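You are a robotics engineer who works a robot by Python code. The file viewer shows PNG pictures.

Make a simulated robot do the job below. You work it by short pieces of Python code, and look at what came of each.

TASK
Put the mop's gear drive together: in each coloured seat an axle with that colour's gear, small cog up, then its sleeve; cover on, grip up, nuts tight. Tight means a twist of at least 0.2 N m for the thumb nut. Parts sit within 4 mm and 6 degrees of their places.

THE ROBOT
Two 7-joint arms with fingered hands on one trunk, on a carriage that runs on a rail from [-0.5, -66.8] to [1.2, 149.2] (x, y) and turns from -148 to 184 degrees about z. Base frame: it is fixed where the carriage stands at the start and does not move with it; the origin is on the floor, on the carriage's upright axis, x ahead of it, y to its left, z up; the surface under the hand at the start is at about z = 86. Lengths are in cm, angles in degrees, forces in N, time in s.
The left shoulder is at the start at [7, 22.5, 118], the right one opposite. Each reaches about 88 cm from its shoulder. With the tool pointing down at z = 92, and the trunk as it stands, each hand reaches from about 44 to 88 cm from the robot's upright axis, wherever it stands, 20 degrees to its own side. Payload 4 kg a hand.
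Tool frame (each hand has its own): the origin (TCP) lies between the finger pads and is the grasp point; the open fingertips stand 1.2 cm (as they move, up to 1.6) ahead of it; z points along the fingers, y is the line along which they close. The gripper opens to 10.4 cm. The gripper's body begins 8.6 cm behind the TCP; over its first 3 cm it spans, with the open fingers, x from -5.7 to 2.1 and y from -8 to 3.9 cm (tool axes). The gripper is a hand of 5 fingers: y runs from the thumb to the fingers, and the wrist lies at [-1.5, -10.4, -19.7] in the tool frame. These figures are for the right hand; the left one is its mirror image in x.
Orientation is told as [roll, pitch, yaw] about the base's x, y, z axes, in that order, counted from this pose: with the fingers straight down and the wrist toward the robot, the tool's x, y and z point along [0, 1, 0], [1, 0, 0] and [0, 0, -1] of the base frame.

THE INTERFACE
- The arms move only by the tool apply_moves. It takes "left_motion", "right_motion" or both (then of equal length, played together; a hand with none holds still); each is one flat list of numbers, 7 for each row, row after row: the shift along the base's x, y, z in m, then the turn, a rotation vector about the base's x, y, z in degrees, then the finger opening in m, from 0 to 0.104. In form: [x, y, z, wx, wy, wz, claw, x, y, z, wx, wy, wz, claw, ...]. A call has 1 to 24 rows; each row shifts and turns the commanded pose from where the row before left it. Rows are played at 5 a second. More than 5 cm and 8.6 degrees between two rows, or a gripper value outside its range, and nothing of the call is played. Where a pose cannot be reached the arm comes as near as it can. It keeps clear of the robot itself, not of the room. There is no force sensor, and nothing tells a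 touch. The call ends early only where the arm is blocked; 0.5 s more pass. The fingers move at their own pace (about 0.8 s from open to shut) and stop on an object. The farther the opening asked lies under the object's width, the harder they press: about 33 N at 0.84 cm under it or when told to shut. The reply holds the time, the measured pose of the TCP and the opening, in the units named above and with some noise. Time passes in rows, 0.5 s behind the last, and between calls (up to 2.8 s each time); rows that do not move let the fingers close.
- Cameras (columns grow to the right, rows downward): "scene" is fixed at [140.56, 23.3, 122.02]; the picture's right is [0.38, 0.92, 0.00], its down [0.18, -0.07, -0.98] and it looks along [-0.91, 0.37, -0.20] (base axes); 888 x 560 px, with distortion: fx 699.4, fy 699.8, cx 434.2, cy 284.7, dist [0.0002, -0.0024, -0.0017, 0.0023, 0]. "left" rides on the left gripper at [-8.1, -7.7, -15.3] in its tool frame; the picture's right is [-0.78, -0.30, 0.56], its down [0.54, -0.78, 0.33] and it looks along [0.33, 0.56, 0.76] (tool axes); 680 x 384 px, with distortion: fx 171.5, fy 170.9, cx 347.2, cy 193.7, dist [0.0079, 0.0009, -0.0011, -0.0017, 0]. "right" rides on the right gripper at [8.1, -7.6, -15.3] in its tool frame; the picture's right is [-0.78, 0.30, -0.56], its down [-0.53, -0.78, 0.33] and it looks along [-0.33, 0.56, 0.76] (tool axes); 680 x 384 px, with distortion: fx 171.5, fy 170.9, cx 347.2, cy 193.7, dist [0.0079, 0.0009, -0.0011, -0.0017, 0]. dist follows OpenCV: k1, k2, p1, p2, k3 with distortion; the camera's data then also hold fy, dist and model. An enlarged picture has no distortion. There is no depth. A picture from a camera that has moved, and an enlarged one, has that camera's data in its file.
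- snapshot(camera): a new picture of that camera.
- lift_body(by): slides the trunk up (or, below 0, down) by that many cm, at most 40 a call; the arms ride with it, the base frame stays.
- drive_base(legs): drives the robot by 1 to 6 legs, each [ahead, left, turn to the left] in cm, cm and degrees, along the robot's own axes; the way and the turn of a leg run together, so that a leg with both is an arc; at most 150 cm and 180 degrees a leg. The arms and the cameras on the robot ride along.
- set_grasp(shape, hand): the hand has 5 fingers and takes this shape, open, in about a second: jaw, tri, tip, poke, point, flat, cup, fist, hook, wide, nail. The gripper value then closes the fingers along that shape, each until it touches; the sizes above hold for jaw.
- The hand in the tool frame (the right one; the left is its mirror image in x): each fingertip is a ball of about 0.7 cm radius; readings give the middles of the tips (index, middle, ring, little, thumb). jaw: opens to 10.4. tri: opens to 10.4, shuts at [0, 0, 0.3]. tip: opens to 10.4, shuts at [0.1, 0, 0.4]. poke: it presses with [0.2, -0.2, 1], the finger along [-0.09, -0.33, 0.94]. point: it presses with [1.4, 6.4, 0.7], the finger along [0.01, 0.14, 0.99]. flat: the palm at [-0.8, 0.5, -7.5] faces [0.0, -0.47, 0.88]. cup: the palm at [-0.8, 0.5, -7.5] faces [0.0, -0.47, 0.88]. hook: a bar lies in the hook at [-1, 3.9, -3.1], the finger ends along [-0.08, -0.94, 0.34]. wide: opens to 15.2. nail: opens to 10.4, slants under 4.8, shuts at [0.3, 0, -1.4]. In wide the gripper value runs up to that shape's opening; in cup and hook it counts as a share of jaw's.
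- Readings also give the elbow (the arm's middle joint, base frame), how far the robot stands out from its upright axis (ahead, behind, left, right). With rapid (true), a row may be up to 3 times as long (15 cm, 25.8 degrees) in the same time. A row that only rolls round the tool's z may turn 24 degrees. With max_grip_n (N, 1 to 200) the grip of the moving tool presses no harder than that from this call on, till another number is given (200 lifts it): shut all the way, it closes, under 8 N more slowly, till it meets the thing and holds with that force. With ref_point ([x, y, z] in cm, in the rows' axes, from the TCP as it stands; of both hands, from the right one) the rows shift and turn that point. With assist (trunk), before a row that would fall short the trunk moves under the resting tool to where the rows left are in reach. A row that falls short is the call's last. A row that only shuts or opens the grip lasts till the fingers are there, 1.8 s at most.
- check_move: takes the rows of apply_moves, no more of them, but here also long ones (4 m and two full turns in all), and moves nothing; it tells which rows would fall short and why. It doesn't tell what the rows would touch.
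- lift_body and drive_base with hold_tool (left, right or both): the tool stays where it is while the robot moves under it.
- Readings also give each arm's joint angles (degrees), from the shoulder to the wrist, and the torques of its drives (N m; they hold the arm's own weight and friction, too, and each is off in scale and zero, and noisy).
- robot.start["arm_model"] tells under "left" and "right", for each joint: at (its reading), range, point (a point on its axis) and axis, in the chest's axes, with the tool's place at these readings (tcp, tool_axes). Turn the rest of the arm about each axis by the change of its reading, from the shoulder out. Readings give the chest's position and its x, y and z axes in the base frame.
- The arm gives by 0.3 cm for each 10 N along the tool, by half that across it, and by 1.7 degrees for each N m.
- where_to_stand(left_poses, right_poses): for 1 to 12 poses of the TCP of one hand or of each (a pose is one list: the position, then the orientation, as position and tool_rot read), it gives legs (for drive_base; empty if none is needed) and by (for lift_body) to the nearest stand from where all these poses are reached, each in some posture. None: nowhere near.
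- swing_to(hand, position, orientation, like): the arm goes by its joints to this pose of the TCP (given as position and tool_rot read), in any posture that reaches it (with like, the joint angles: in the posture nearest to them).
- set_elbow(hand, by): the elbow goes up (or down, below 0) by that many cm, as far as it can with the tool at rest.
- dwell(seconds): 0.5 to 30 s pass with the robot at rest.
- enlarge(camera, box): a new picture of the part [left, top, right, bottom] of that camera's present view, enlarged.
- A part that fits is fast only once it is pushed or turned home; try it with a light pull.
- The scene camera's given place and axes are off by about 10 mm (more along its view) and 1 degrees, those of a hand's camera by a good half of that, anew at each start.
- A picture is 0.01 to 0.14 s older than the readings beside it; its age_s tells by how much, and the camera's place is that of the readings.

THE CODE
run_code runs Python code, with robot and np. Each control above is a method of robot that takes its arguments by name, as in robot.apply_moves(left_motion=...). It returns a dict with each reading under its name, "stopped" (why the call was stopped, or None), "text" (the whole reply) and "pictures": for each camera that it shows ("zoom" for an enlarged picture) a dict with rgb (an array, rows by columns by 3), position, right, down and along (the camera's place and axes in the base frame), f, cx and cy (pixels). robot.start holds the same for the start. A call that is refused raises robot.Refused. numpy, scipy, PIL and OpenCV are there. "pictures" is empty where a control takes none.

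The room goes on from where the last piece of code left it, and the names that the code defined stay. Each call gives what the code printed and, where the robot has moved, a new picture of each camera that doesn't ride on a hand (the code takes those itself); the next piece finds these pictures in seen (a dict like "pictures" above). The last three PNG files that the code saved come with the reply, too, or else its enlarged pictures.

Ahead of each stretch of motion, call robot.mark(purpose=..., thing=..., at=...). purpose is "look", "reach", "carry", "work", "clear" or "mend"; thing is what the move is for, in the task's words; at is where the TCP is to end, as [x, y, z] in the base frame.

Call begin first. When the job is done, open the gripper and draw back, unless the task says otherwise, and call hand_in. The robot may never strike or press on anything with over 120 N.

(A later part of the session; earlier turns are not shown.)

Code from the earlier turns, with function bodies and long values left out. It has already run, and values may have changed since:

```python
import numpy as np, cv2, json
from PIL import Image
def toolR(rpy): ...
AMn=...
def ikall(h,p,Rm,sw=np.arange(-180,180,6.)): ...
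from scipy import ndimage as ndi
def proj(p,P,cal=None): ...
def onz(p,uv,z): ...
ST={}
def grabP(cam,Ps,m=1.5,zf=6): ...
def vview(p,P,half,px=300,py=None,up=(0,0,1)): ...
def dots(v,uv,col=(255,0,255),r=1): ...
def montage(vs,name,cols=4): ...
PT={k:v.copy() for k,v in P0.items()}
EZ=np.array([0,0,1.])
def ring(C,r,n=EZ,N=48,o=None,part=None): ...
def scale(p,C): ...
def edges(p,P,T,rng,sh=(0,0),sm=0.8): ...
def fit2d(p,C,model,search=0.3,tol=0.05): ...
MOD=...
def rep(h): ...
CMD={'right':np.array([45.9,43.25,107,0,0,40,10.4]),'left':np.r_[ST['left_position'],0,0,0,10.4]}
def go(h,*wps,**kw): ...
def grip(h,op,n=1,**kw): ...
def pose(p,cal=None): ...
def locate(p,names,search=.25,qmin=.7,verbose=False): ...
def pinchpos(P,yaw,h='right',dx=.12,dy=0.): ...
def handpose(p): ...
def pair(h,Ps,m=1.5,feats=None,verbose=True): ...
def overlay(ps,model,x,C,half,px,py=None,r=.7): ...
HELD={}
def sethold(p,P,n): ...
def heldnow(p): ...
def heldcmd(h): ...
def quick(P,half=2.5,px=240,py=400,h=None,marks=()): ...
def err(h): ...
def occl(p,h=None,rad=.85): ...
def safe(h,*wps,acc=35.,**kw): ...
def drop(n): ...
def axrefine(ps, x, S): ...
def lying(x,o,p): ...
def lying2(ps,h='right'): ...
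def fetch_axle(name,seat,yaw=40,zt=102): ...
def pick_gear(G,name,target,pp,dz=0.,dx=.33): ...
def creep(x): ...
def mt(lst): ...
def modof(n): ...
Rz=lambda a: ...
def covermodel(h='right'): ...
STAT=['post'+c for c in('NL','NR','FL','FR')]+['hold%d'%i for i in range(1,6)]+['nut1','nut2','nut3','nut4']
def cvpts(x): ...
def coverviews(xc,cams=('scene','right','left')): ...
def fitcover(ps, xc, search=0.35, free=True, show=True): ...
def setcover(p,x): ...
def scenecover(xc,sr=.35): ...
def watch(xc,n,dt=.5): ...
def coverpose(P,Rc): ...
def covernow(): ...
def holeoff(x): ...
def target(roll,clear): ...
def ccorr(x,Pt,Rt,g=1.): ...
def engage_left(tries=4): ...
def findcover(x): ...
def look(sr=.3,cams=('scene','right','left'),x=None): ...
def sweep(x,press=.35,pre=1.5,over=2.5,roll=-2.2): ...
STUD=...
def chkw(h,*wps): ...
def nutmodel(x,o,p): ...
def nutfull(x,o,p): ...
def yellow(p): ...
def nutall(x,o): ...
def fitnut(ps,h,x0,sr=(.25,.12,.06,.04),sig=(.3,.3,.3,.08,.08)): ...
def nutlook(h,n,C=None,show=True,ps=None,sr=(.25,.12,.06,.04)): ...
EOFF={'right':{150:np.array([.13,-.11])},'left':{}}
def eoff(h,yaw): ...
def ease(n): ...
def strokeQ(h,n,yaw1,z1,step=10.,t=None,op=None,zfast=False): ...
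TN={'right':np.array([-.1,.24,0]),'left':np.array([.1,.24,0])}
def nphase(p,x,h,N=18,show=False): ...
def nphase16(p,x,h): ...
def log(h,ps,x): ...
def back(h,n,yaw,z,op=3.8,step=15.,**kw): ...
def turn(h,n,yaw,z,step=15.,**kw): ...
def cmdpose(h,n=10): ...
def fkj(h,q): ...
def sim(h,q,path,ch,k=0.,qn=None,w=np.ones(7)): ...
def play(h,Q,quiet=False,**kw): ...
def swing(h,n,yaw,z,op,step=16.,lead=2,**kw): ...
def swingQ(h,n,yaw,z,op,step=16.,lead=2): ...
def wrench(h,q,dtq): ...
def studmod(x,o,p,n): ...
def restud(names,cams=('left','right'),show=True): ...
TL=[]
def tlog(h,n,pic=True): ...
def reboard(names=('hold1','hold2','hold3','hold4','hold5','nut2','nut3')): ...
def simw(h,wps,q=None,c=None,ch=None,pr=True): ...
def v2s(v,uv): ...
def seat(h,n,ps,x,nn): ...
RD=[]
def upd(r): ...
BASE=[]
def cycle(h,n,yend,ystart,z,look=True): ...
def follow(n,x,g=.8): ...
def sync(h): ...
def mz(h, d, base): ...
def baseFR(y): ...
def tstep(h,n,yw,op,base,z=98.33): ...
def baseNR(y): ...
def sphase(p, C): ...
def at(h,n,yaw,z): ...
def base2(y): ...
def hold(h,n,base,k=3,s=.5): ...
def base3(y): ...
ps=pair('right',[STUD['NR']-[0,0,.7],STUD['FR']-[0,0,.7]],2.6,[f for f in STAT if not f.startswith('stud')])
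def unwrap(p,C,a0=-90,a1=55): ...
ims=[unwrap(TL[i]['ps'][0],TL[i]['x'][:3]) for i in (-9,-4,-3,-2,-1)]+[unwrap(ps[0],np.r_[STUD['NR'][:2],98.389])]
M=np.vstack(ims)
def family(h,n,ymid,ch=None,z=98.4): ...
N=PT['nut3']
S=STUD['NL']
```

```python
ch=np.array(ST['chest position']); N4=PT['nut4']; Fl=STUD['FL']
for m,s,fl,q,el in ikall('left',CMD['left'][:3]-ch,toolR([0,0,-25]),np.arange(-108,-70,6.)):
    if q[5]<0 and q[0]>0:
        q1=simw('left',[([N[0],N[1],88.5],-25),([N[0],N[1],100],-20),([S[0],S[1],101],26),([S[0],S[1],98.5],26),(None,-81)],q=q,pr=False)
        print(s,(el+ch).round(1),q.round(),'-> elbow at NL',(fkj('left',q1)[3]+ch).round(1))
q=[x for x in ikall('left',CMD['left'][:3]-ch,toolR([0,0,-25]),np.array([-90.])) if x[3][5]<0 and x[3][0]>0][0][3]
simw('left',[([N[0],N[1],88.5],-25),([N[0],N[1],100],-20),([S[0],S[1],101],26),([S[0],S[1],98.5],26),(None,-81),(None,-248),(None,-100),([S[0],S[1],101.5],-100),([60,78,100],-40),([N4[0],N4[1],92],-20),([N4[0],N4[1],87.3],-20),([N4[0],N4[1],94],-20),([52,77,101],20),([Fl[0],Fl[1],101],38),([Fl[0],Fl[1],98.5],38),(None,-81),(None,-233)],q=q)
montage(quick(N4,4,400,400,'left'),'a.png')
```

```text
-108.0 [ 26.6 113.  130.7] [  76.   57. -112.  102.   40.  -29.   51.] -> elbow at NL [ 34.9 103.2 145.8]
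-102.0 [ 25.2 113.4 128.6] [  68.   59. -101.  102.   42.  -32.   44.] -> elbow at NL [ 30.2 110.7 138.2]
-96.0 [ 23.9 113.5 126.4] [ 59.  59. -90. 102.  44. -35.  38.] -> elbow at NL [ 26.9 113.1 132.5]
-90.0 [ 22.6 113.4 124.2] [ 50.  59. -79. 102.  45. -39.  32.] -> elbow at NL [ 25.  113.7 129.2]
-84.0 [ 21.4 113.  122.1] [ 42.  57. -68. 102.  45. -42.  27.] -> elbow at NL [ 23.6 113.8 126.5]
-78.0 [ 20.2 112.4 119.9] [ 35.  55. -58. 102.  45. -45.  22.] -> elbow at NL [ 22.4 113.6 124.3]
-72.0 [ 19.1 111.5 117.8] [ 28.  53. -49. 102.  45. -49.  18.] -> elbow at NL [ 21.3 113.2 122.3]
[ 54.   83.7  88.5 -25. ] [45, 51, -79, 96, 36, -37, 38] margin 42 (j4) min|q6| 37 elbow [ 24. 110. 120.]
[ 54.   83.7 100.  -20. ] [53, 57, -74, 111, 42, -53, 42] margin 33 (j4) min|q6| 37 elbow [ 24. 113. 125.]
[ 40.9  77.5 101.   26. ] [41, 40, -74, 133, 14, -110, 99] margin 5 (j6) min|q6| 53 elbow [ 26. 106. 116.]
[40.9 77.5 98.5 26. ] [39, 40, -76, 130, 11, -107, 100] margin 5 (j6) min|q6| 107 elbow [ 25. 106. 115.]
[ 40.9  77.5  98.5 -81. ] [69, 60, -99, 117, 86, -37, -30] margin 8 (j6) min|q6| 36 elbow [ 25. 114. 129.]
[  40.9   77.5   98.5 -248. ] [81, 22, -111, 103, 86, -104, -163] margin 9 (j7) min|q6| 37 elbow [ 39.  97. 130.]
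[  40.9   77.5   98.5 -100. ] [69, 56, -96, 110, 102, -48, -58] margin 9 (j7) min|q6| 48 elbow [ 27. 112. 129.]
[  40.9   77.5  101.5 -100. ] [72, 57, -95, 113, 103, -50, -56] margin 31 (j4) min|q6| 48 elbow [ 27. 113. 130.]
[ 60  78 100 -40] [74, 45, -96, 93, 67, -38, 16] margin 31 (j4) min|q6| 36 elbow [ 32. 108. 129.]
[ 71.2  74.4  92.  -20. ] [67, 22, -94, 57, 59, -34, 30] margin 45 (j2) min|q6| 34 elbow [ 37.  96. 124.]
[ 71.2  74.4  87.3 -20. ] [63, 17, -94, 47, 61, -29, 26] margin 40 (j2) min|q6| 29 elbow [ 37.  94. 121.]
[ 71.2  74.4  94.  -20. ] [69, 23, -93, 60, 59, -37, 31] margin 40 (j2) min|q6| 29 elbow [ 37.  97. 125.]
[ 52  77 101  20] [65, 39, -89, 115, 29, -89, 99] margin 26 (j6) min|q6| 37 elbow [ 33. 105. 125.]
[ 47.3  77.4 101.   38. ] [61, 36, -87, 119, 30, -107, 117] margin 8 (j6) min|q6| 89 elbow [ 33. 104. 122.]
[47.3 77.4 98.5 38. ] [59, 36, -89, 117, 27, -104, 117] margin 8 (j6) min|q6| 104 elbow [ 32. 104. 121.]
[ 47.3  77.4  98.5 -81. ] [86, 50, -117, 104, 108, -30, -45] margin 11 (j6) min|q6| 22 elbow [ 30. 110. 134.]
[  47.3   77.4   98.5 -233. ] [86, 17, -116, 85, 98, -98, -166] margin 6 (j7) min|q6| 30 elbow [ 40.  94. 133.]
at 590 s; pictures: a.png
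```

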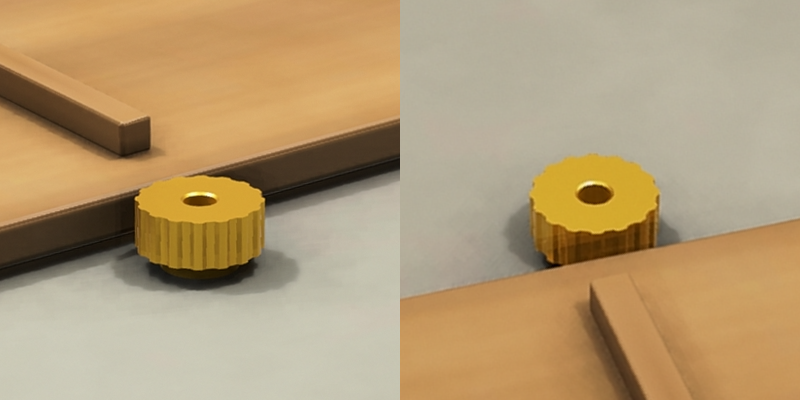

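```python
pl=grabP('left',[PT['nut3']],2); p0=grabP('scene',[PT['nut3']],2)
uv,q,_=fit2d(pl,PT['nut3'],MOD['nut'],.4); print('left cam',(onz(pl,uv,88.6)-PT['nut3']).round(2))
N=PT['nut3'].copy(); TN['left']=np.array([.05,.2,0])
G=pinchpos([N[0],N[1],88.47],-25,'left',-.05,.2)
robot.mark(purpose='reach',thing='thumb nut',at=G.round(1).tolist())
upd(robot.set_elbow(hand='left',by=10.3)); upd(robot.set_grasp(shape='tri',hand='left')); CMD['left'][6]=10.4; print(ST['left_elbow'],'sync',sync('left').round(2))
safe('left',(G+[0,.3,3.2],None,3.8,9,1.5),(G,None,None,5))
drop('nut3')
for n in ('NR','FR'): PT['nut'+n]=np.r_[STUD[n][:2],98.385]
STAT[:]=[f for f in STAT if f not in('studNR','studFR')]+['nutNR','nutFR']; print(STAT)
ps=pair('left',[N-[0,0,.7]],3)
x,q,model=fitnut(ps,'left',np.r_[N,0,0]); pp,Rm=handpose(ps[1]); print(x.round(2),q,'hand-cmd',(pp-CMD['left'][:3]).round(2),'nut in tool',(Rm.T@(x[:3]-pp)).round(2)); print(ST['left_fingertips'])
montage(overlay(ps,model,x,N-[0,0,.3],3.6,600),'a.png')
```

```text
left cam [ 0.08  0.06 -0.01]
[22.28, 113.3, 123.5] sync [ 0.05  0.09 -0.03]
left t 594.2 6 rows p [53.81, 83.6, 88.52] err [-0.01 -0.13  0.05] rot [0.0, 0.1, -25.1] open 3.95 q [43, 51, -76, 96, 36, -38, 36] cz 136.3
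['hold1', 'hold2', 'hold3', 'hold4', 'hold5', 'nut4', 'studNL', 'studFL', 'nutNR', 'nutFR']
locate: few features 2
[54.07 83.73 88.64  0.    0.02] 0.6707450747489929 hand-cmd [ 0.01  0.01 -0.04] nut in tool [ 0.09  0.22 -0.21]
[[-0.92, 2.66, 0.43], [0.91, 2.69, 0.36], [2.55, -0.7, -5.52], [3.61, -0.86, -6.22], [-0.01, -2.68, 0.35]]
at 594 s; pictures: scene, a.png
```

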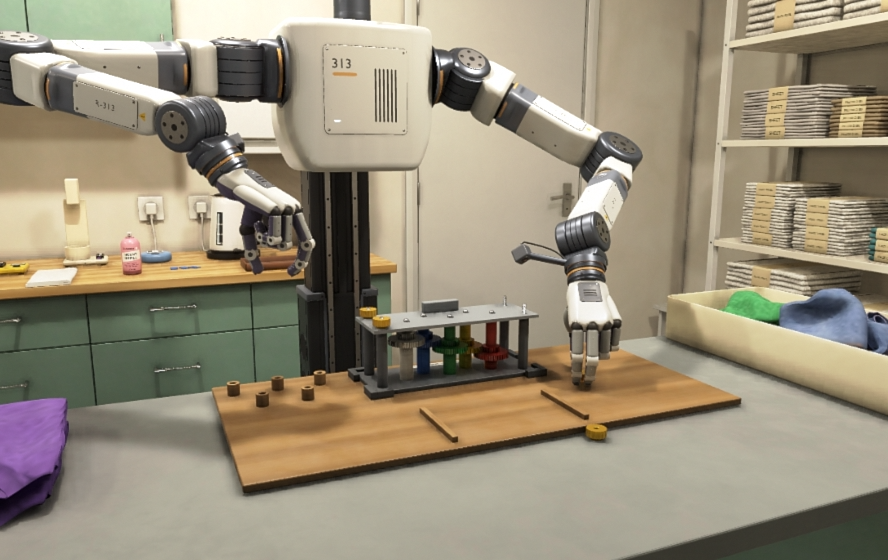

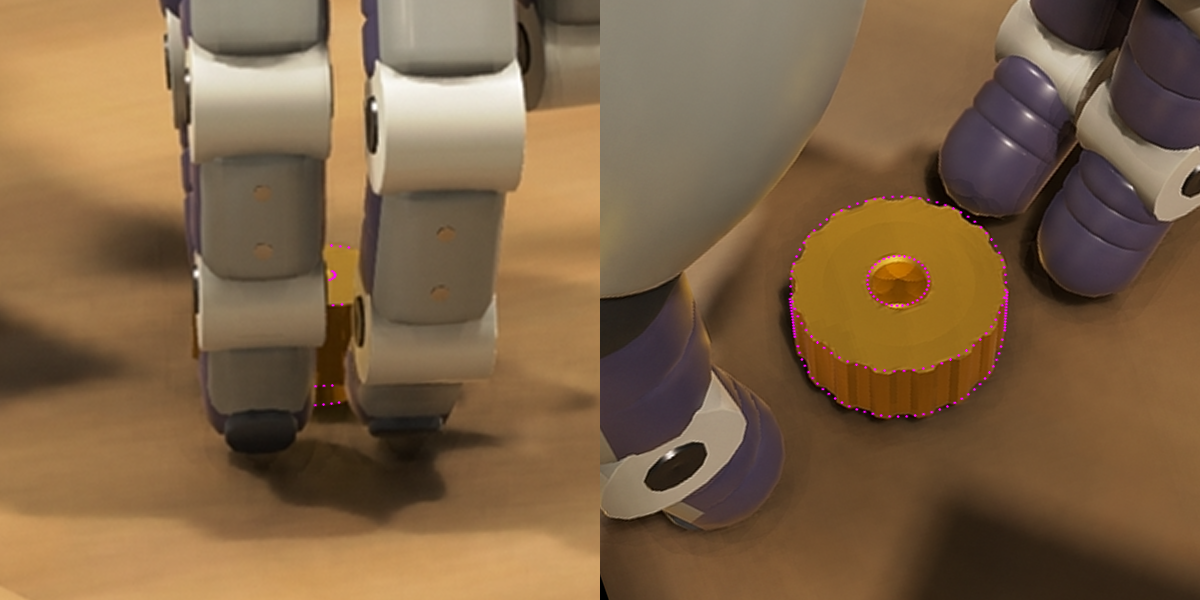

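```python
grip('left',0.,max_grip_n=10); print([ST['left_fingertips'][j] for j in(0,1,4)])
HELD['left']=(np.array([.1,.22,-.17]),np.array([0,0,-1.])); EOFF['left']={0:np.zeros(2)}
S=STUD['NL']; T=pinchpos(S+[0,0,2.0],26,'left',-.1,.22)-[0,0,.15]
robot.mark(purpose='carry',thing='thumb nut',at=(T-[0,0,1.8]).round(1).tolist())
c=CMD['left'][:3]
safe('left',(c+[0,0,3],None,None,6,1.5),(c+[-1.5,-.3,13],[0,0,-12],None,15,4),(T+[0.8,.5,1.1],[0,0,24],None,13,1),(T,[0,0,26],None,5))
for n in ('W','B','G','Y','R'): pass
def nutlook(h,n,C=None,show=True,ps=None,sr=(.25,.12,.06,.04)):
    feats=[f for f in STAT if f!='stud'+n]
    P0=heldcmd(h)[0] if C is None else C; Ps=[P0,STUD[n]-[0,0,1.5]]
    ps=ps or pair(h,Ps,2.6,feats,verbose=False)
    if h=='left' and len(ps)==2:
        p=grabP('right',Ps,2.6); w=grabP('right',[PT[f] for f in feats],1.2,3.5); locate(w,[f for f in feats if f.startswith(('hold','nut4'))]); p['d']=w['d']; ps.append(p)
    P0,n0=heldnow(ps[1]) if C is None else (C,EZ)
    x,q,model=fitnut(ps,h,np.r_[P0,n0[:2]/n0[2]],sr)
    if h=='left':
        # the fixed views give the place; the hand camera's own shift is then found from the nut
        x2,q2,m2=fitnut([ps[0],ps[2]],h,x,sr[1:],(.3,.3,.3,.01,.01)); x1,q1,m1=fitnut([ps[1]],h,x,sr[1:],(.3,.3,.02,.03,.03))
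        if show: print('   fixed views',x2[:3].round(3),'%.2f'%q2,'hand view',x1[:3].round(3),'%.2f'%q1)
        model=m2; x,q,model=fitnut(ps,h,x,sr[2:])
    pp,Rm=handpose(ps[1]); nn=np.r_[x[3:5],1]; nn/=np.linalg.norm(nn)
    print('t',ST['time_s'],'nut',x[:3].round(3),'off',(x[:3]-STUD[n]).round(3),'tilt',np.degrees(x[3:]).round(1),'q %.2f'%q,'in tool',(Rm.T@(x[:3]-pp)).round(2),'hand-cmd',(pp-CMD[h][:3]).round(2),[ST[h+'_fingertips'][j] for j in(0,1,4)])
    vs=overlay(ps,model,x,x[:3]-[0,0,1.2],3,500)
    for v,p in zip(vs,ps): dots(v,proj(p,MOD['stud'](STUD[n],pose(p)[0])[0]),(0,255,255),.7)
    if show: montage(vs,'a.png')
    return ps,x,nn
ps,x,nn=nutlook('left','NL')
```

```text
left t 595.6 1 rows p [53.8, 83.63, 88.49] err [-0.02 -0.1   0.02] rot [0.1, 0.1, -25.0] open 1.89 q [43, 51, -76, 96, 36, -38, 36] cz 136.3
[[-0.91, 1.53, 0.4], [0.75, 1.45, 0.4], [-0.13, -1.72, 0.24]]
left t 598.4 12 rows p [40.67, 77.17, 100.55] err [-0.05 -0.1   0.1 ] rot [-0.1, -0.2, 26.1] open 1.70 q [38, 39, -72, 133, 12, -111, 98] cz 136.2
locate: few features 2
   fixed views [ 40.671  77.2   100.702] 0.72 hand view [ 40.631  77.238 100.624] 0.64
t 598.4 nut [ 40.659  77.202 100.701] off [-0.211 -0.258  2.101] tilt [-0.3  0. ] q 0.69 in tool [ 0.04  0.07 -0.12] hand-cmd [-0.1  -0.14  0.14] [[-0.8, 1.5, 0.38], [0.84, 1.41, 0.39], [-0.05, -1.81, 0.25]]
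at 598 s; pictures: scene, a.png
```

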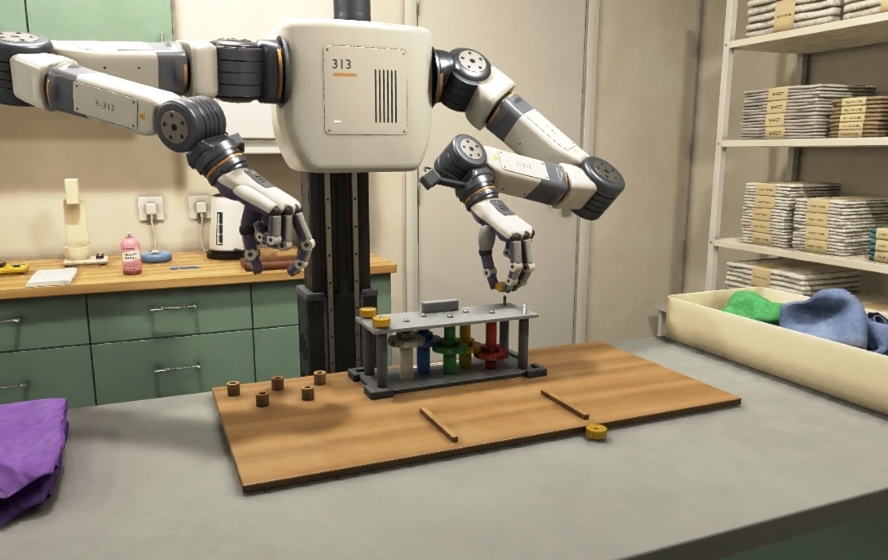

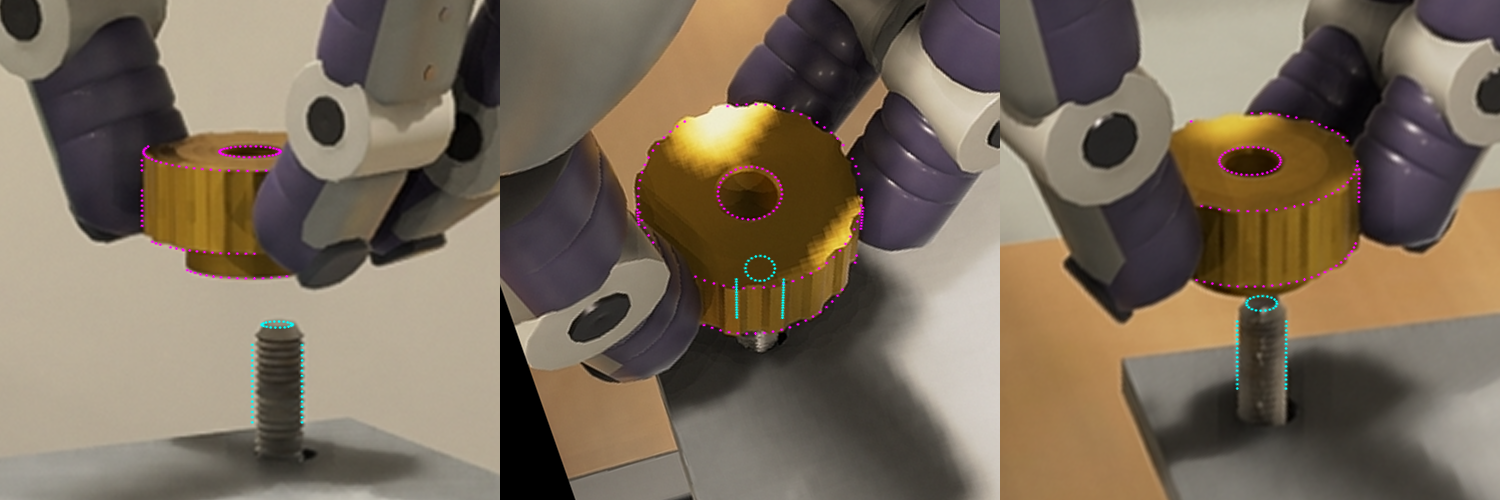

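```python
STUD['NL'][:2]+=[.015,.015]
ps,x,nn,ok=seat('left','NL',ps,x,nn); print(ok,CMD['left'],'sync',sync('left').round(2))
```

```text
held [ 0.04  0.07 -0.12] [-0.003 -0.003 -1.   ]
locate: few features 2
   fixed views [ 40.901  77.556 100.016] 0.82 hand view [40.738 77.599 99.986] 0.69
t 599.3 nut [40.774 77.621 99.983] off [-0.111  0.146  1.383] tilt [0.6 0.1] q 0.64 in tool [ 0.05  0.06 -0.16] hand-cmd [-0.19  0.01 -0.04] [[-0.8, 1.5, 0.38], [0.84, 1.41, 0.39], [-0.05, -1.81, 0.25]]
bottom off [-0.126  0.144 -0.017]
False [40.917 77.517 99.909  0.     0.    26.     0.   ] sync [-0.02 -0.03  0.04]
at 599 s; pictures: scene, a.png
```

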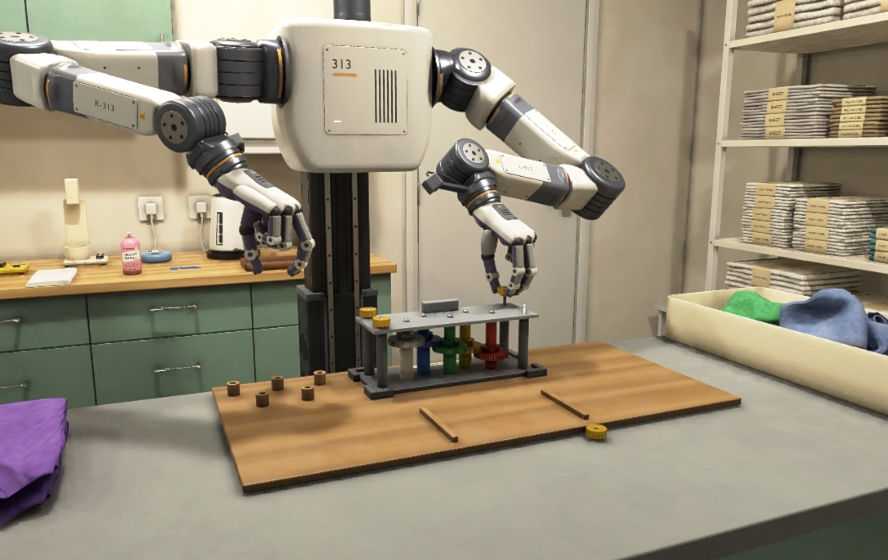

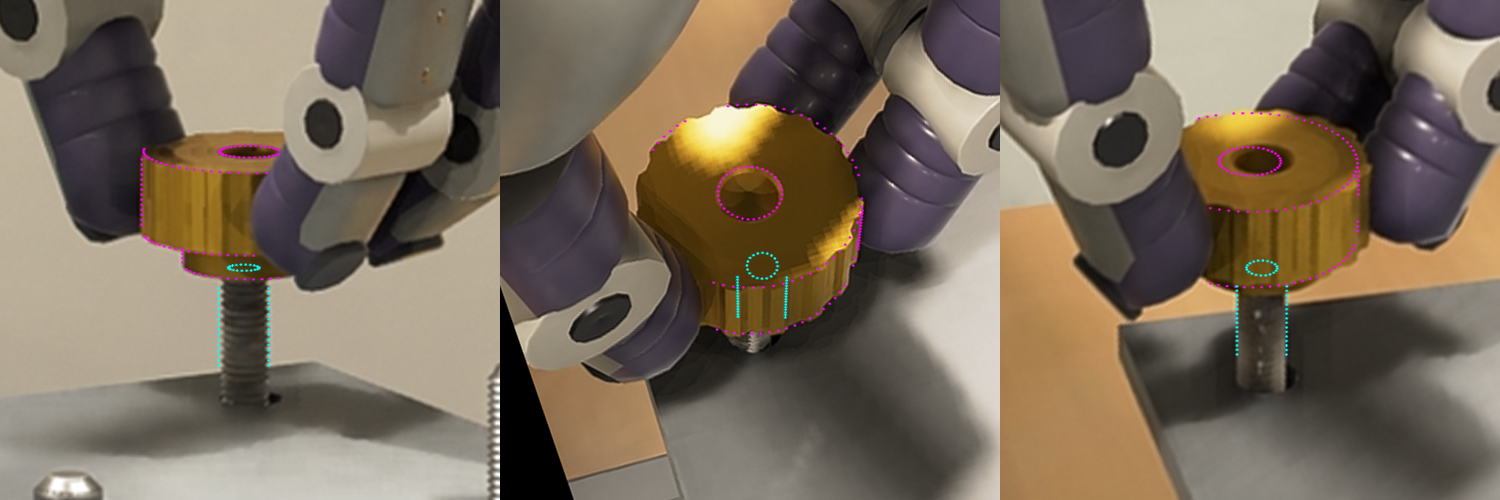

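```python
def nutlook(h,n,C=None,show=True,ps=None,sr=(.25,.12,.06,.04)):
    feats=[f for f in STAT if f!='stud'+n]
    P0=heldcmd(h)[0] if C is None else C; Ps=[P0,STUD[n]-[0,0,1.5]]
    if h=='right':
        ps=ps or pair(h,Ps,2.6,feats,verbose=False); P0,n0=heldnow(ps[1]) if C is None else (C,EZ)
        x,q,model=fitnut(ps,h,np.r_[P0,n0[:2]/n0[2]],sr); vp=ps
    else:
        if ps is None:
            ps=[grabP(c,Ps,2.6) for c in ('scene','left','right')]; fs=[f for f in feats if f.startswith(('hold','nut4'))]
            w=grabP('right',[PT[f] for f in fs],1.2,3.5); locate(w,fs); ps[2]['d']=w['d']
        ps[1]['d']=np.zeros(6); P0,n0=heldnow(ps[1]) if C is None else (C,EZ)
        x1,q1,m1=fitnut([ps[1]],h,np.r_[P0,n0[:2]/n0[2]],(.4,)+tuple(sr),(.4,.4,.15,.03,.03))
        x,q,model=fitnut([ps[0],ps[2]],h,np.r_[x1[:2],P0[2],x1[3:]],sr,(.3,.3,.3,.02,.02))
        x1,q1,m1=fitnut([ps[1]],h,np.r_[x1[:3],x[3:]],sr[2:],(.3,.3,.2,.01,.01))
        o=pose(ps[1])[0]; v=x1[:3]-o; v/=np.linalg.norm(v); sh=x[:3]-x1[:3]; al=sh@v; sh=sh-v*al*(.5 if abs(al)<.2 else 1)
        ps[1]['d']=np.r_[ps[1]['Rn'].T@sh,0,0,0]; vp=[ps[0],ps[2]]
    pp,Rm=handpose(ps[1]); nn=np.r_[x[3:5],1]; nn/=np.linalg.norm(nn)
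    print('t',ST['time_s'],'nut',x[:3].round(3),'off',(x[:3]-STUD[n]).round(3),'tilt',np.degrees(x[3:]).round(1),'q %.2f'%q,'in tool',(Rm.T@(x[:3]-pp)).round(2),'hand-cmd',(pp-CMD[h][:3]).round(2),[ST[h+'_fingertips'][j] for j in(0,1,4)])
    if show:
        vs=overlay(vp,model,x,x[:3]-[0,0,1.2],3,500)
        if h=='left': vs.append(dots(vview(ps[1],x[:3]-[0,0,1.2],3,500),proj(ps[1],nutall(x,pose(ps[1])[0])[0]),r=.7)); vp=vp+[ps[1]]
        for v,p in zip(vs,vp): dots(v,proj(p,MOD['stud'](STUD[n],pose(p)[0])[0]),(0,255,255),.7)
        montage(vs,'a.png')
    return ps,x,nn
ps,x,nn=nutlook('left','NL',ps=ps,show=False); S=STUD['NL']
assert np.linalg.norm(x[:2]-S[:2])<.11
sethold(ps[1],x[:3],nn)
go('left',(CMD['left'][:3]+np.r_[(S[:2]-x[:2])*.8,98.66-x[2]],None,None,2),quiet=True); print('sync',sync('left').round(2))
ps,x,nn=nutlook('left','NL',C=np.r_[S[:2],98.8])
```

```text
t 599.3 nut [ 40.899  77.557 100.015] off [0.014 0.082 1.415] tilt [ 0.7 -0.2] q 0.81 in tool [ 0.   -0.03 -0.25] hand-cmd [ 0.01  0.05 -0.15] [[-0.8, 1.5, 0.38], [0.84, 1.41, 0.39], [-0.05, -1.81, 0.25]]
held [ 0.   -0.03 -0.25] [-0.012  0.008 -1.   ]
sync [ 0.01 -0.01  0.02]
t 600.6 nut [40.899 77.489 98.81 ] off [0.014 0.014 0.21 ] tilt [ 0.5 -0.1] q 0.85 in tool [ 0.08 -0.01 -0.17] hand-cmd [ 0.03 -0.02  0.07] [[-0.8, 1.5, 0.38], [0.84, 1.41, 0.39], [-0.05, -1.81, 0.25]]
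at 601 s; pictures: scene, a.png
```

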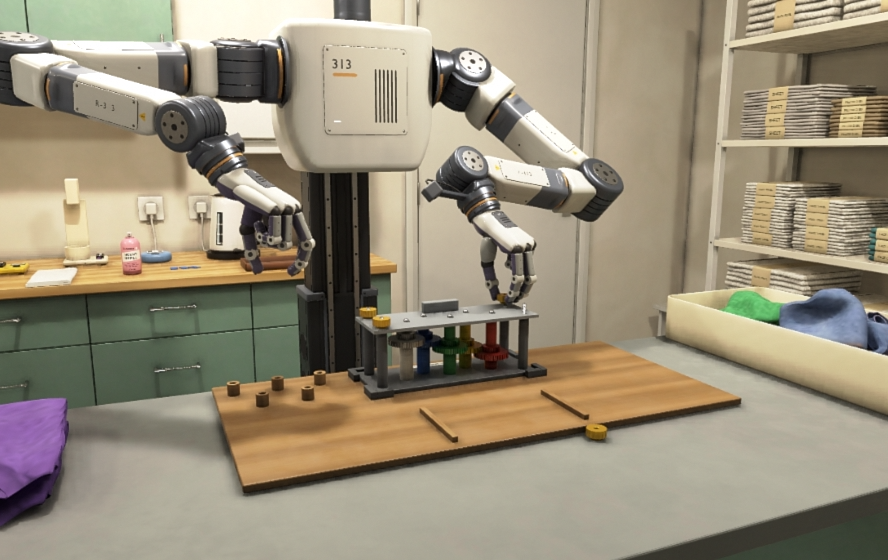

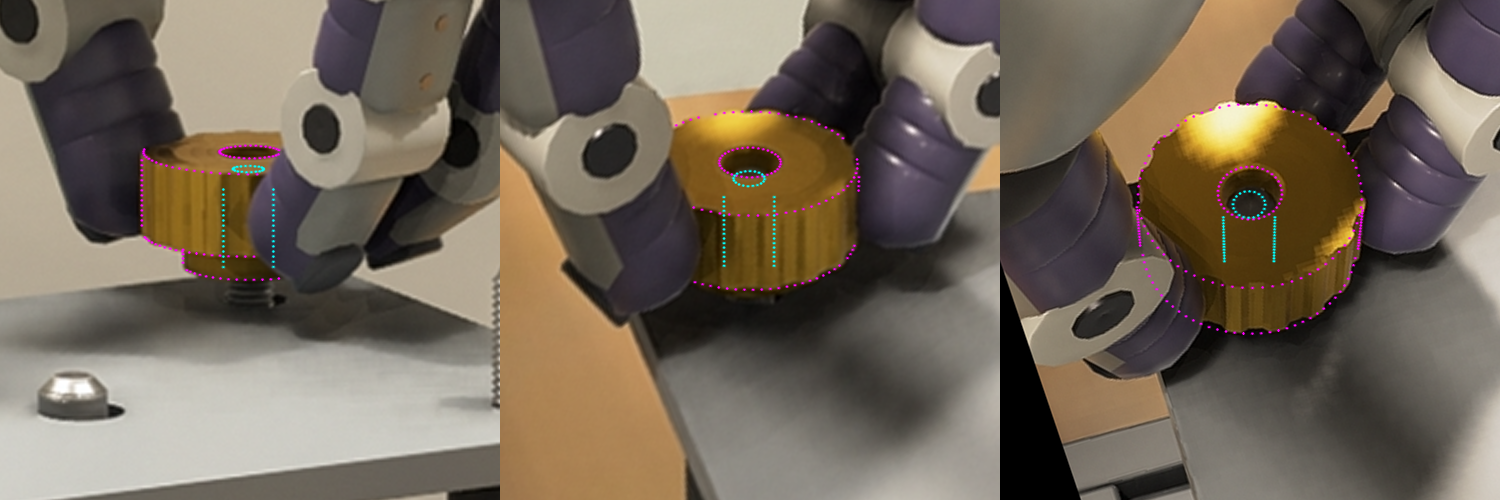

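```python
STUD['NL'][:2]=x[:2]; TN['left']=np.array([.05,.03,0]); EOFF['left']={0:np.array([0.,-.02])}
ANG={'NL':[0.,nphase(ps[1],x,'left',16)[0],x[2]]}; print(ANG)
def account(n,ph,nominal):
    a=ANG[n]; dev=(a[1]-ph-nominal+13)%22.5-13; a[0]+=nominal+dev; a[1]=ph; print('   turned %.0f of %.0f, total %.0f'%(nominal+dev,nominal,a[0]))
def cycle(h,n,yend,ystart,z):
    y0=CMD[h][5]
    swing(h,n,yend,z,0,lead=0,max_grip_n=10,quiet=True); s1=sync(h); BASE.append((h,n,yend,ST[h+'_joint torques'])); print('   end',np.round(ST[h+'_joint angles']).tolist(),err(h).round(2),[ST[h+'_fingertips'][j][:2] for j in(0,1,4)],ST[h+'_joint torques'],s1.round(2))
    swing(h,n,ystart,z-.05,3.8,lead=0,quiet=True); sync(h)
    ps,x,nn=nutlook(h,n,C=np.r_[STUD[n][:2],z+.13]); account(n,nphase(ps[1],x,h,16)[0],y0-yend); follow(n,x); return x
robot.mark(purpose='work',thing='thumb nut',at=[40.9,77.5,98.4])
x=cycle('left','NL',-248,26,98.58)
x=cycle('left','NL',-248,26,98.51)
```

```text
{'NL': [0.0, np.float64(-2.402006805544134), np.float64(98.80981765061722)]}
   end [84.0, 21.0, -116.0, 103.0, 89.0, -100.0, -163.0] [-0.06  0.02  0.02] [[-0.81, 1.4], [0.79, 1.57], [-0.08, -1.83]] [15.7, 0.61, 6.23, 0.1, -0.21, -0.81, -0.07] [-0.02 -0.02 -0.  ]
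t 610.3 nut [40.928 77.504 98.731] off [0.028 0.015 0.131] tilt [ 0.1 -0.1] q 0.83 in tool [ 0.12  0.08 -0.13] hand-cmd [ 0.   -0.05  0.  ] [[-0.91, 2.55, 0.42], [0.87, 2.62, 0.41], [-0.04, -2.68, 0.38]]
   turned 272 of 274, total 272
   end [87.0, 19.0, -120.0, 103.0, 91.0, -97.0, -164.0] [0.   0.   0.07] [[-0.86, 1.49], [0.9, 1.62], [0.02, -1.65]] [14.96, 0.26, 5.53, 1.38, 0.59, -0.6, -0.3] [-0.01 -0.01 -0.1 ]
t 620.9 nut [40.933 77.501 98.661] off [ 0.011 -0.     0.061] tilt [ 0.2 -0.2] q 0.82 in tool [ 0.07  0.1  -0.23] hand-cmd [-0.05 -0.09  0.02] [[-0.85, 2.55, 0.36], [0.79, 2.62, 0.41], [0.07, -2.73, 0.32]]
   turned 283 of 274, total 555
at 621 s; pictures: scene, a.png
```

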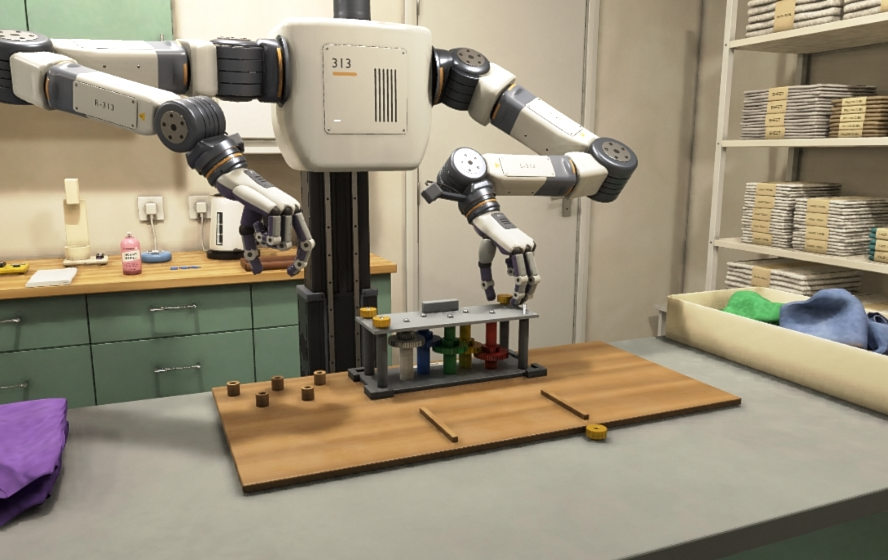

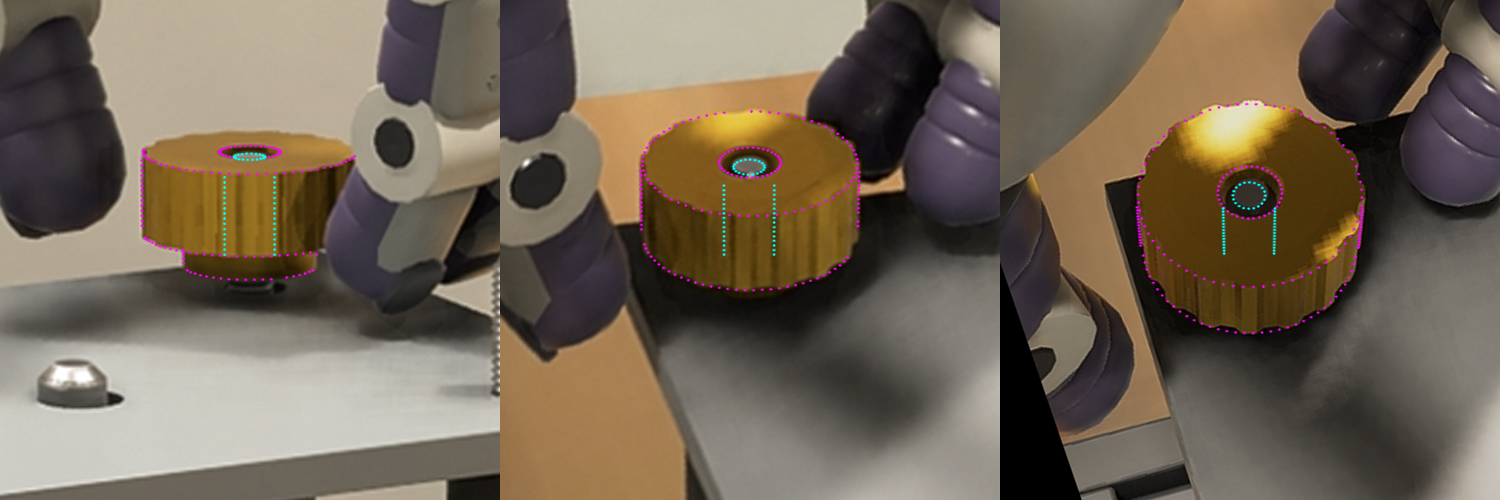

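```python
def q6min(h,n,y1):
    o=sim(h,ST[h+'_joint angles'],[(np.r_[STUD[n][:2],98.4],y) for y in np.linspace(CMD[h][5],y1,70)],np.array(ST['chest position'])); return round(np.abs(o[:,5]).min()),o[-1].round().astype(int).tolist()
print(ST['left_joint angles'],q6min('left','NL',-248))
for z in (98.45,98.38):
    if q6min('left','NL',-248)[0]<22: print('elbow too high'); break
    x=cycle('left','NL',-248,24,z); print(ST['left_joint angles'],q6min('left','NL',-248))
```

```text
[48.3, 40.8, -86.0, 129.9, 15.9, -105.4, 108.0] (28, [87, 20, -119, 103, 91, -97, -163])
   end [87.0, 20.0, -119.0, 103.0, 91.0, -97.0, -164.0] [0.06 0.06 0.05] [[-0.83, 1.51], [0.88, 1.59], [0.06, -1.73]] [17.66, 0.73, 6.11, 0.43, -0.16, -0.91, -0.15] [-0.03 -0.03 -0.05]
t 631.6 nut [40.963 77.508 98.59 ] off [ 0.032  0.008 -0.01 ] tilt [ 0.3 -0.3] q 0.84 in tool [ 0.02 -0.07 -0.3 ] hand-cmd [ 0.11  0.06 -0.13] [[-0.75, 2.64, 0.41], [0.91, 2.61, 0.4], [0.03, -2.64, 0.33]]
   turned 274 of 274, total 829
[47.7, 41.6, -85.4, 130.2, 15.2, -103.8, 105.8] (28, [86, 20, -118, 103, 90, -98, -163])
   end [86.0, 20.0, -118.0, 103.0, 90.0, -98.0, -164.0] [-0.02  0.    0.03] [[-0.93, 1.35], [0.88, 1.46], [0.03, -1.8]] [17.45, 0.71, 6.08, 0.25, -0.6, -0.62, -0.04] [0.   0.06 0.04]
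t 641.7 nut [40.955 77.495 98.498] off [-0.001 -0.012 -0.102] tilt [-0.2  0.4] q 0.78 in tool [ 0.19  0.01 -0.17] hand-cmd [ 0.07 -0.14  0.1 ] [[-0.93, 2.68, 0.35], [0.78, 2.6, 0.46], [0.01, -2.75, 0.26]]
   turned 265 of 272, total 1094
[45.1, 41.6, -82.7, 130.2, 13.8, -103.8, 103.9] (31, [85, 21, -116, 103, 89, -100, -163])
at 642 s; pictures: scene, a.png
```

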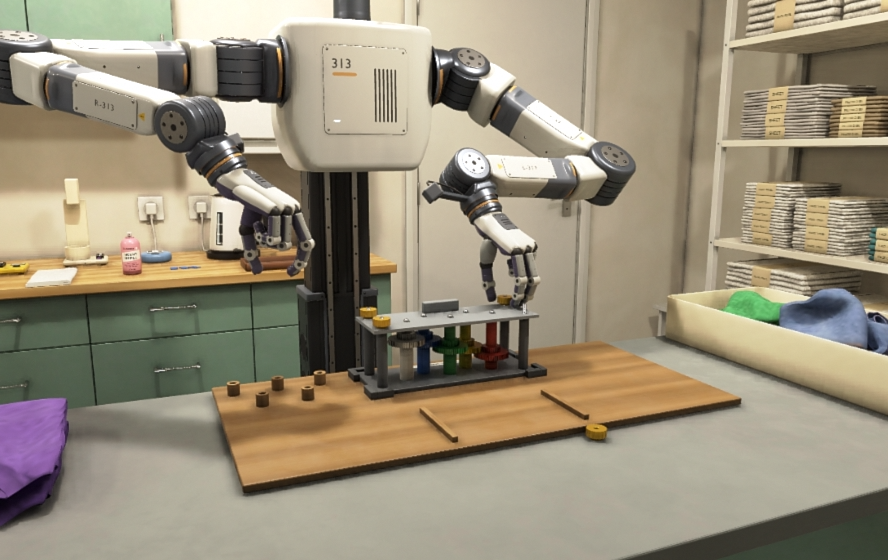

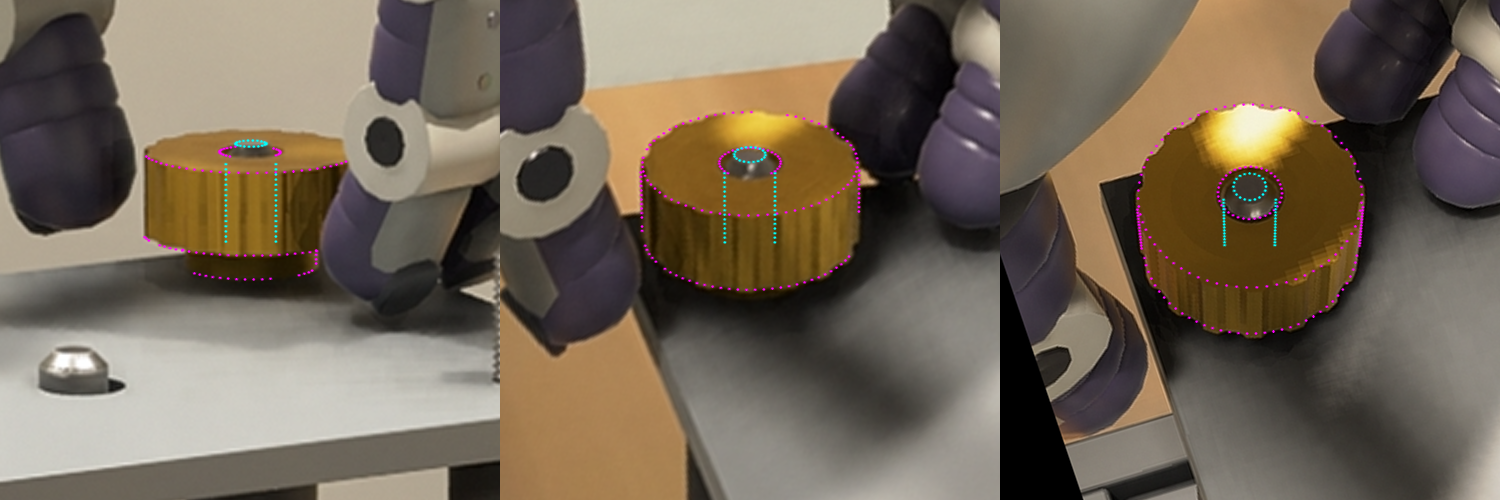

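```python
x=cycle('left','NL',-248,24,98.33)
print([(round(r['left_tool_rot'][2]),r['left_opening'],r['left_joint torques'][4:]) for r in RD[-10:]])
rem=(x[2]-98.39)*3600; print('to the seat about',rem,'by count',1482-ANG['NL'][0])
BL={}
for yw in (-60,-80):
    swing('left','NL',yw,98.28,0,lead=0,max_grip_n=10,quiet=True); sync('left'); d=tlog('left','NL'); BL[yw]=d['tq']
montage([vview(p,d['x'][:3],3,500) for p in d['ps']],'a.png')
```

```text
end [86.0, 20.0, -118.0, 103.0, 90.0, -97.0, -164.0] [ 0.15  0.07 -0.1 ] [[-0.85, 1.32], [0.85, 1.5], [-0.03, -1.58]] [16.22, -0.46, 6.28, 1.0, 0.31, -0.49, -0.24] [ 0.   -0.03  0.06]
t 652.0 nut [40.931 77.489 98.414] off [-0.024 -0.008 -0.186] tilt [-0.7  0.9] q 0.74 in tool [ 0.06  0.03 -0.27] hand-cmd [-0.01 -0.05 -0.08] [[-0.9, 2.65, 0.34], [0.93, 2.57, 0.42], [0.01, -2.69, 0.27]]
   turned 270 of 272, total 1364
[(112, 1.71, [-0.21, -0.81, -0.07]), (26, 3.81, [-0.9, -0.06, -0.13]), (112, 1.9, [0.59, -0.6, -0.3]), (26, 3.87, [-0.76, -0.22, -0.19]), (112, 1.87, [-0.16, -0.91, -0.15]), (24, 3.95, [-0.76, -0.2, -0.19]), (112, 1.6, [-0.6, -0.62, -0.04]), (24, 3.68, [-0.78, -0.09, -0.12]), (112, 1.52, [0.31, -0.49, -0.24]), (24, 3.83, [-0.79, -0.17, -0.22])]
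to the seat about 85.33598136629053 by count 118.398064153414
yaw -60 err 0.1 op 1.5 tq [12.06, 3.52, 6.76, 2.38, -0.4, 0.73, -0.2] tips [[-0.89, 1.28], [0.95, 1.2], [-0.11, -1.71]] ph -3.0 nut [-0.09  0.04 -0.19] tool [0.11 0.  ] hc [-0.11 -0.06  0.07]
yaw -80 err -0.1 op 1.49 tq [13.19, 2.22, 7.64, 1.1, -0.13, 0.68, -0.22] tips [[-0.89, 1.28], [0.95, 1.28], [-0.11, -1.71]] ph -0.6 nut [ 0.05  0.11 -0.21] tool [0.12 0.  ] hc [-0.06  0.01  0.06]
at 656 s; pictures: scene, a.png
```

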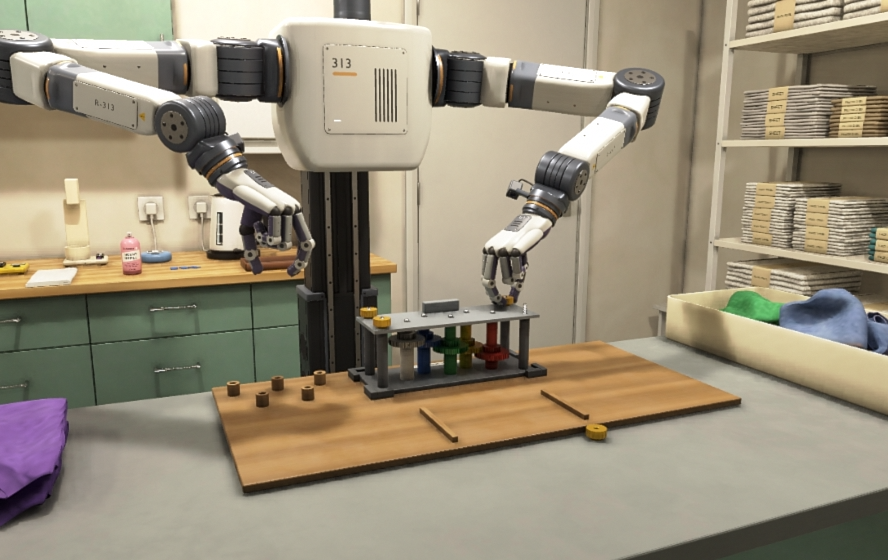

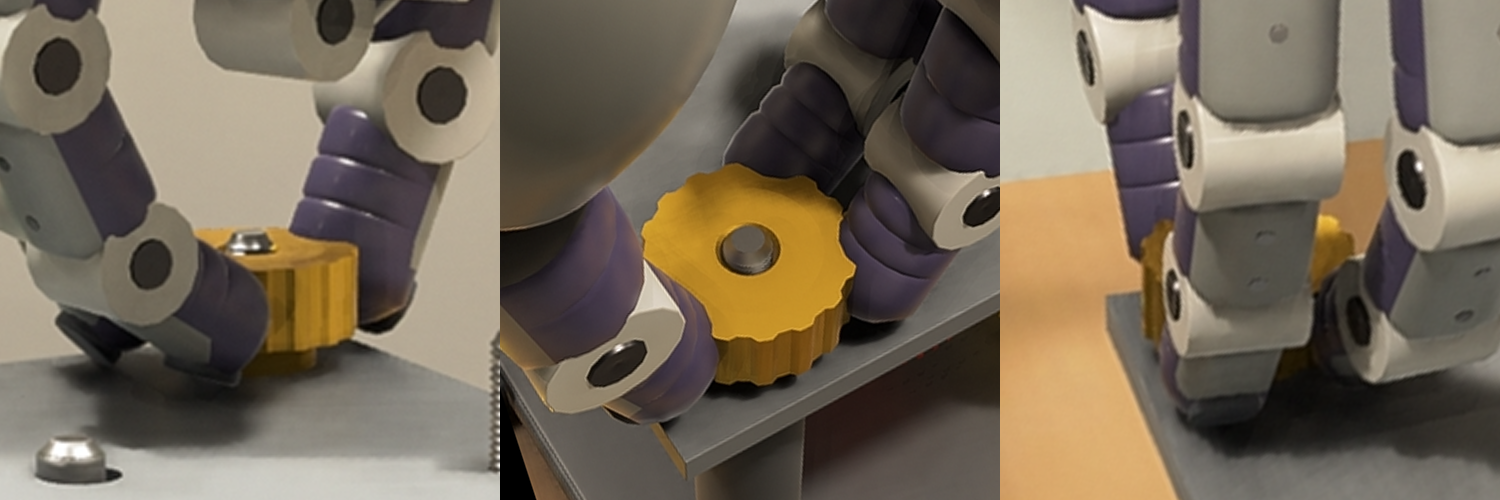

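```python
for yw in (-98,-114,-130):
    swing('left','NL',yw,98.28,0,lead=0,step=10,quiet=True); sync('left'); d=tlog('left','NL'); BL[yw]=d['tq']
    lag=(d['ph']-TL[-2]['ph']-(yw-TL[-2]['cmd'][5])+5)%22.5-5; print('   lag %.1f'%lag)
    if lag>4 or abs(d['it'][0])>.5: break
montage([vview(p,d['x'][:3],3,500) for p in d['ps']],'a.png')
```

```text
yaw -98 err 0.1 op 1.44 tq [13.51, 1.4, 8.42, 1.43, 0.34, 0.54, -0.2] tips [[-0.89, 1.28], [0.95, 1.28], [-0.09, -1.74]] ph 3.3 nut [ 0.    0.08 -0.22] tool [ 0.11 -0.12] hc [-0.12 -0.05 -0.04]
   lag -0.7
yaw -114 err -0.1 op 1.44 tq [14.62, 1.58, 7.98, 1.08, 0.33, 0.54, -0.25] tips [[-0.89, 1.28], [0.95, 1.28], [-0.09, -1.74]] ph 10.7 nut [ 0.02  0.1  -0.2 ] tool [ 0.1  -0.12] hc [-0.08 -0.03 -0.07]
   lag 0.9
yaw -130 err 0.0 op 1.4 tq [15.81, 1.65, 7.56, 1.8, 0.39, -0.22, -0.21] tips [[-0.89, 1.28], [0.89, 1.3], [-0.09, -1.68]] ph -4.2 nut [ 0.02  0.09 -0.21] tool [ 0.07 -0.05] hc [-0.02  0.01 -0.  ]
   lag 1.1
at 659 s; pictures: scene, a.png
```

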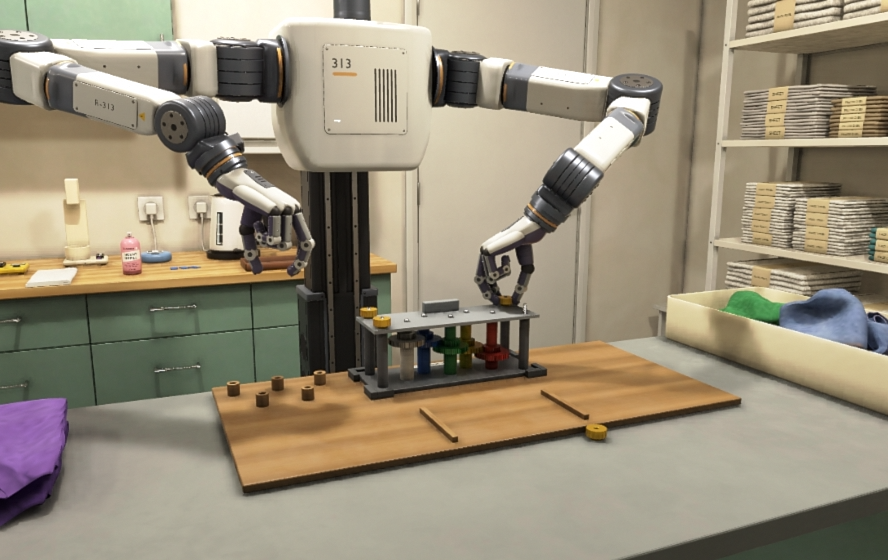

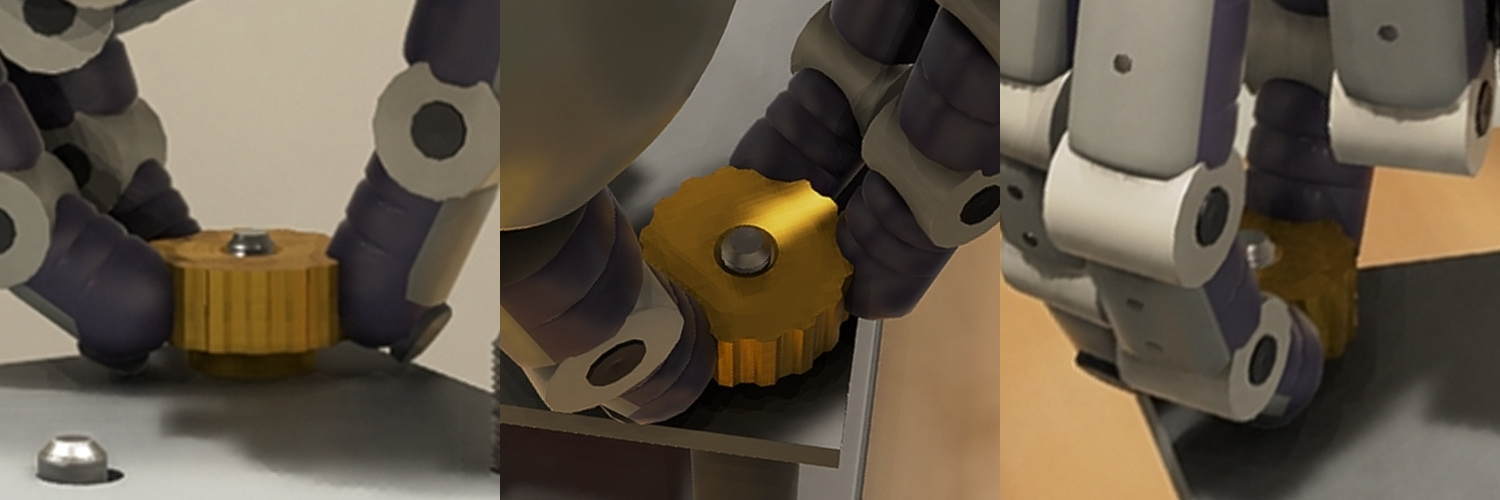

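```python
tot=0
for yw in (-146,-162,-178):
    swing('left','NL',yw,98.28,0,lead=0,step=10,quiet=True); sync('left'); d=tlog('left','NL'); BL[yw]=d['tq']
    lag=(d['ph']-TL[-2]['ph']-(yw-TL[-2]['cmd'][5])+5)%22.5-5; tot+=lag; print('   lag %.1f'%lag)
    if tot>5 or abs(d['it'][0])>.5: break
montage([vview(p,d['x'][:3],3,500) for p in d['ps']],'a.png')
```

```text
yaw -146 err 0.4 op 1.39 tq [15.96, 2.25, 6.83, 0.54, 0.0, -0.46, -0.21] tips [[-0.89, 1.28], [0.89, 1.3], [-0.21, -1.73]] ph 9.5 nut [ 0.02  0.1  -0.21] tool [-0.01 -0.17] hc [-0.11 -0.06 -0.07]
   lag 7.2
at 660 s; pictures: scene, a.png
```

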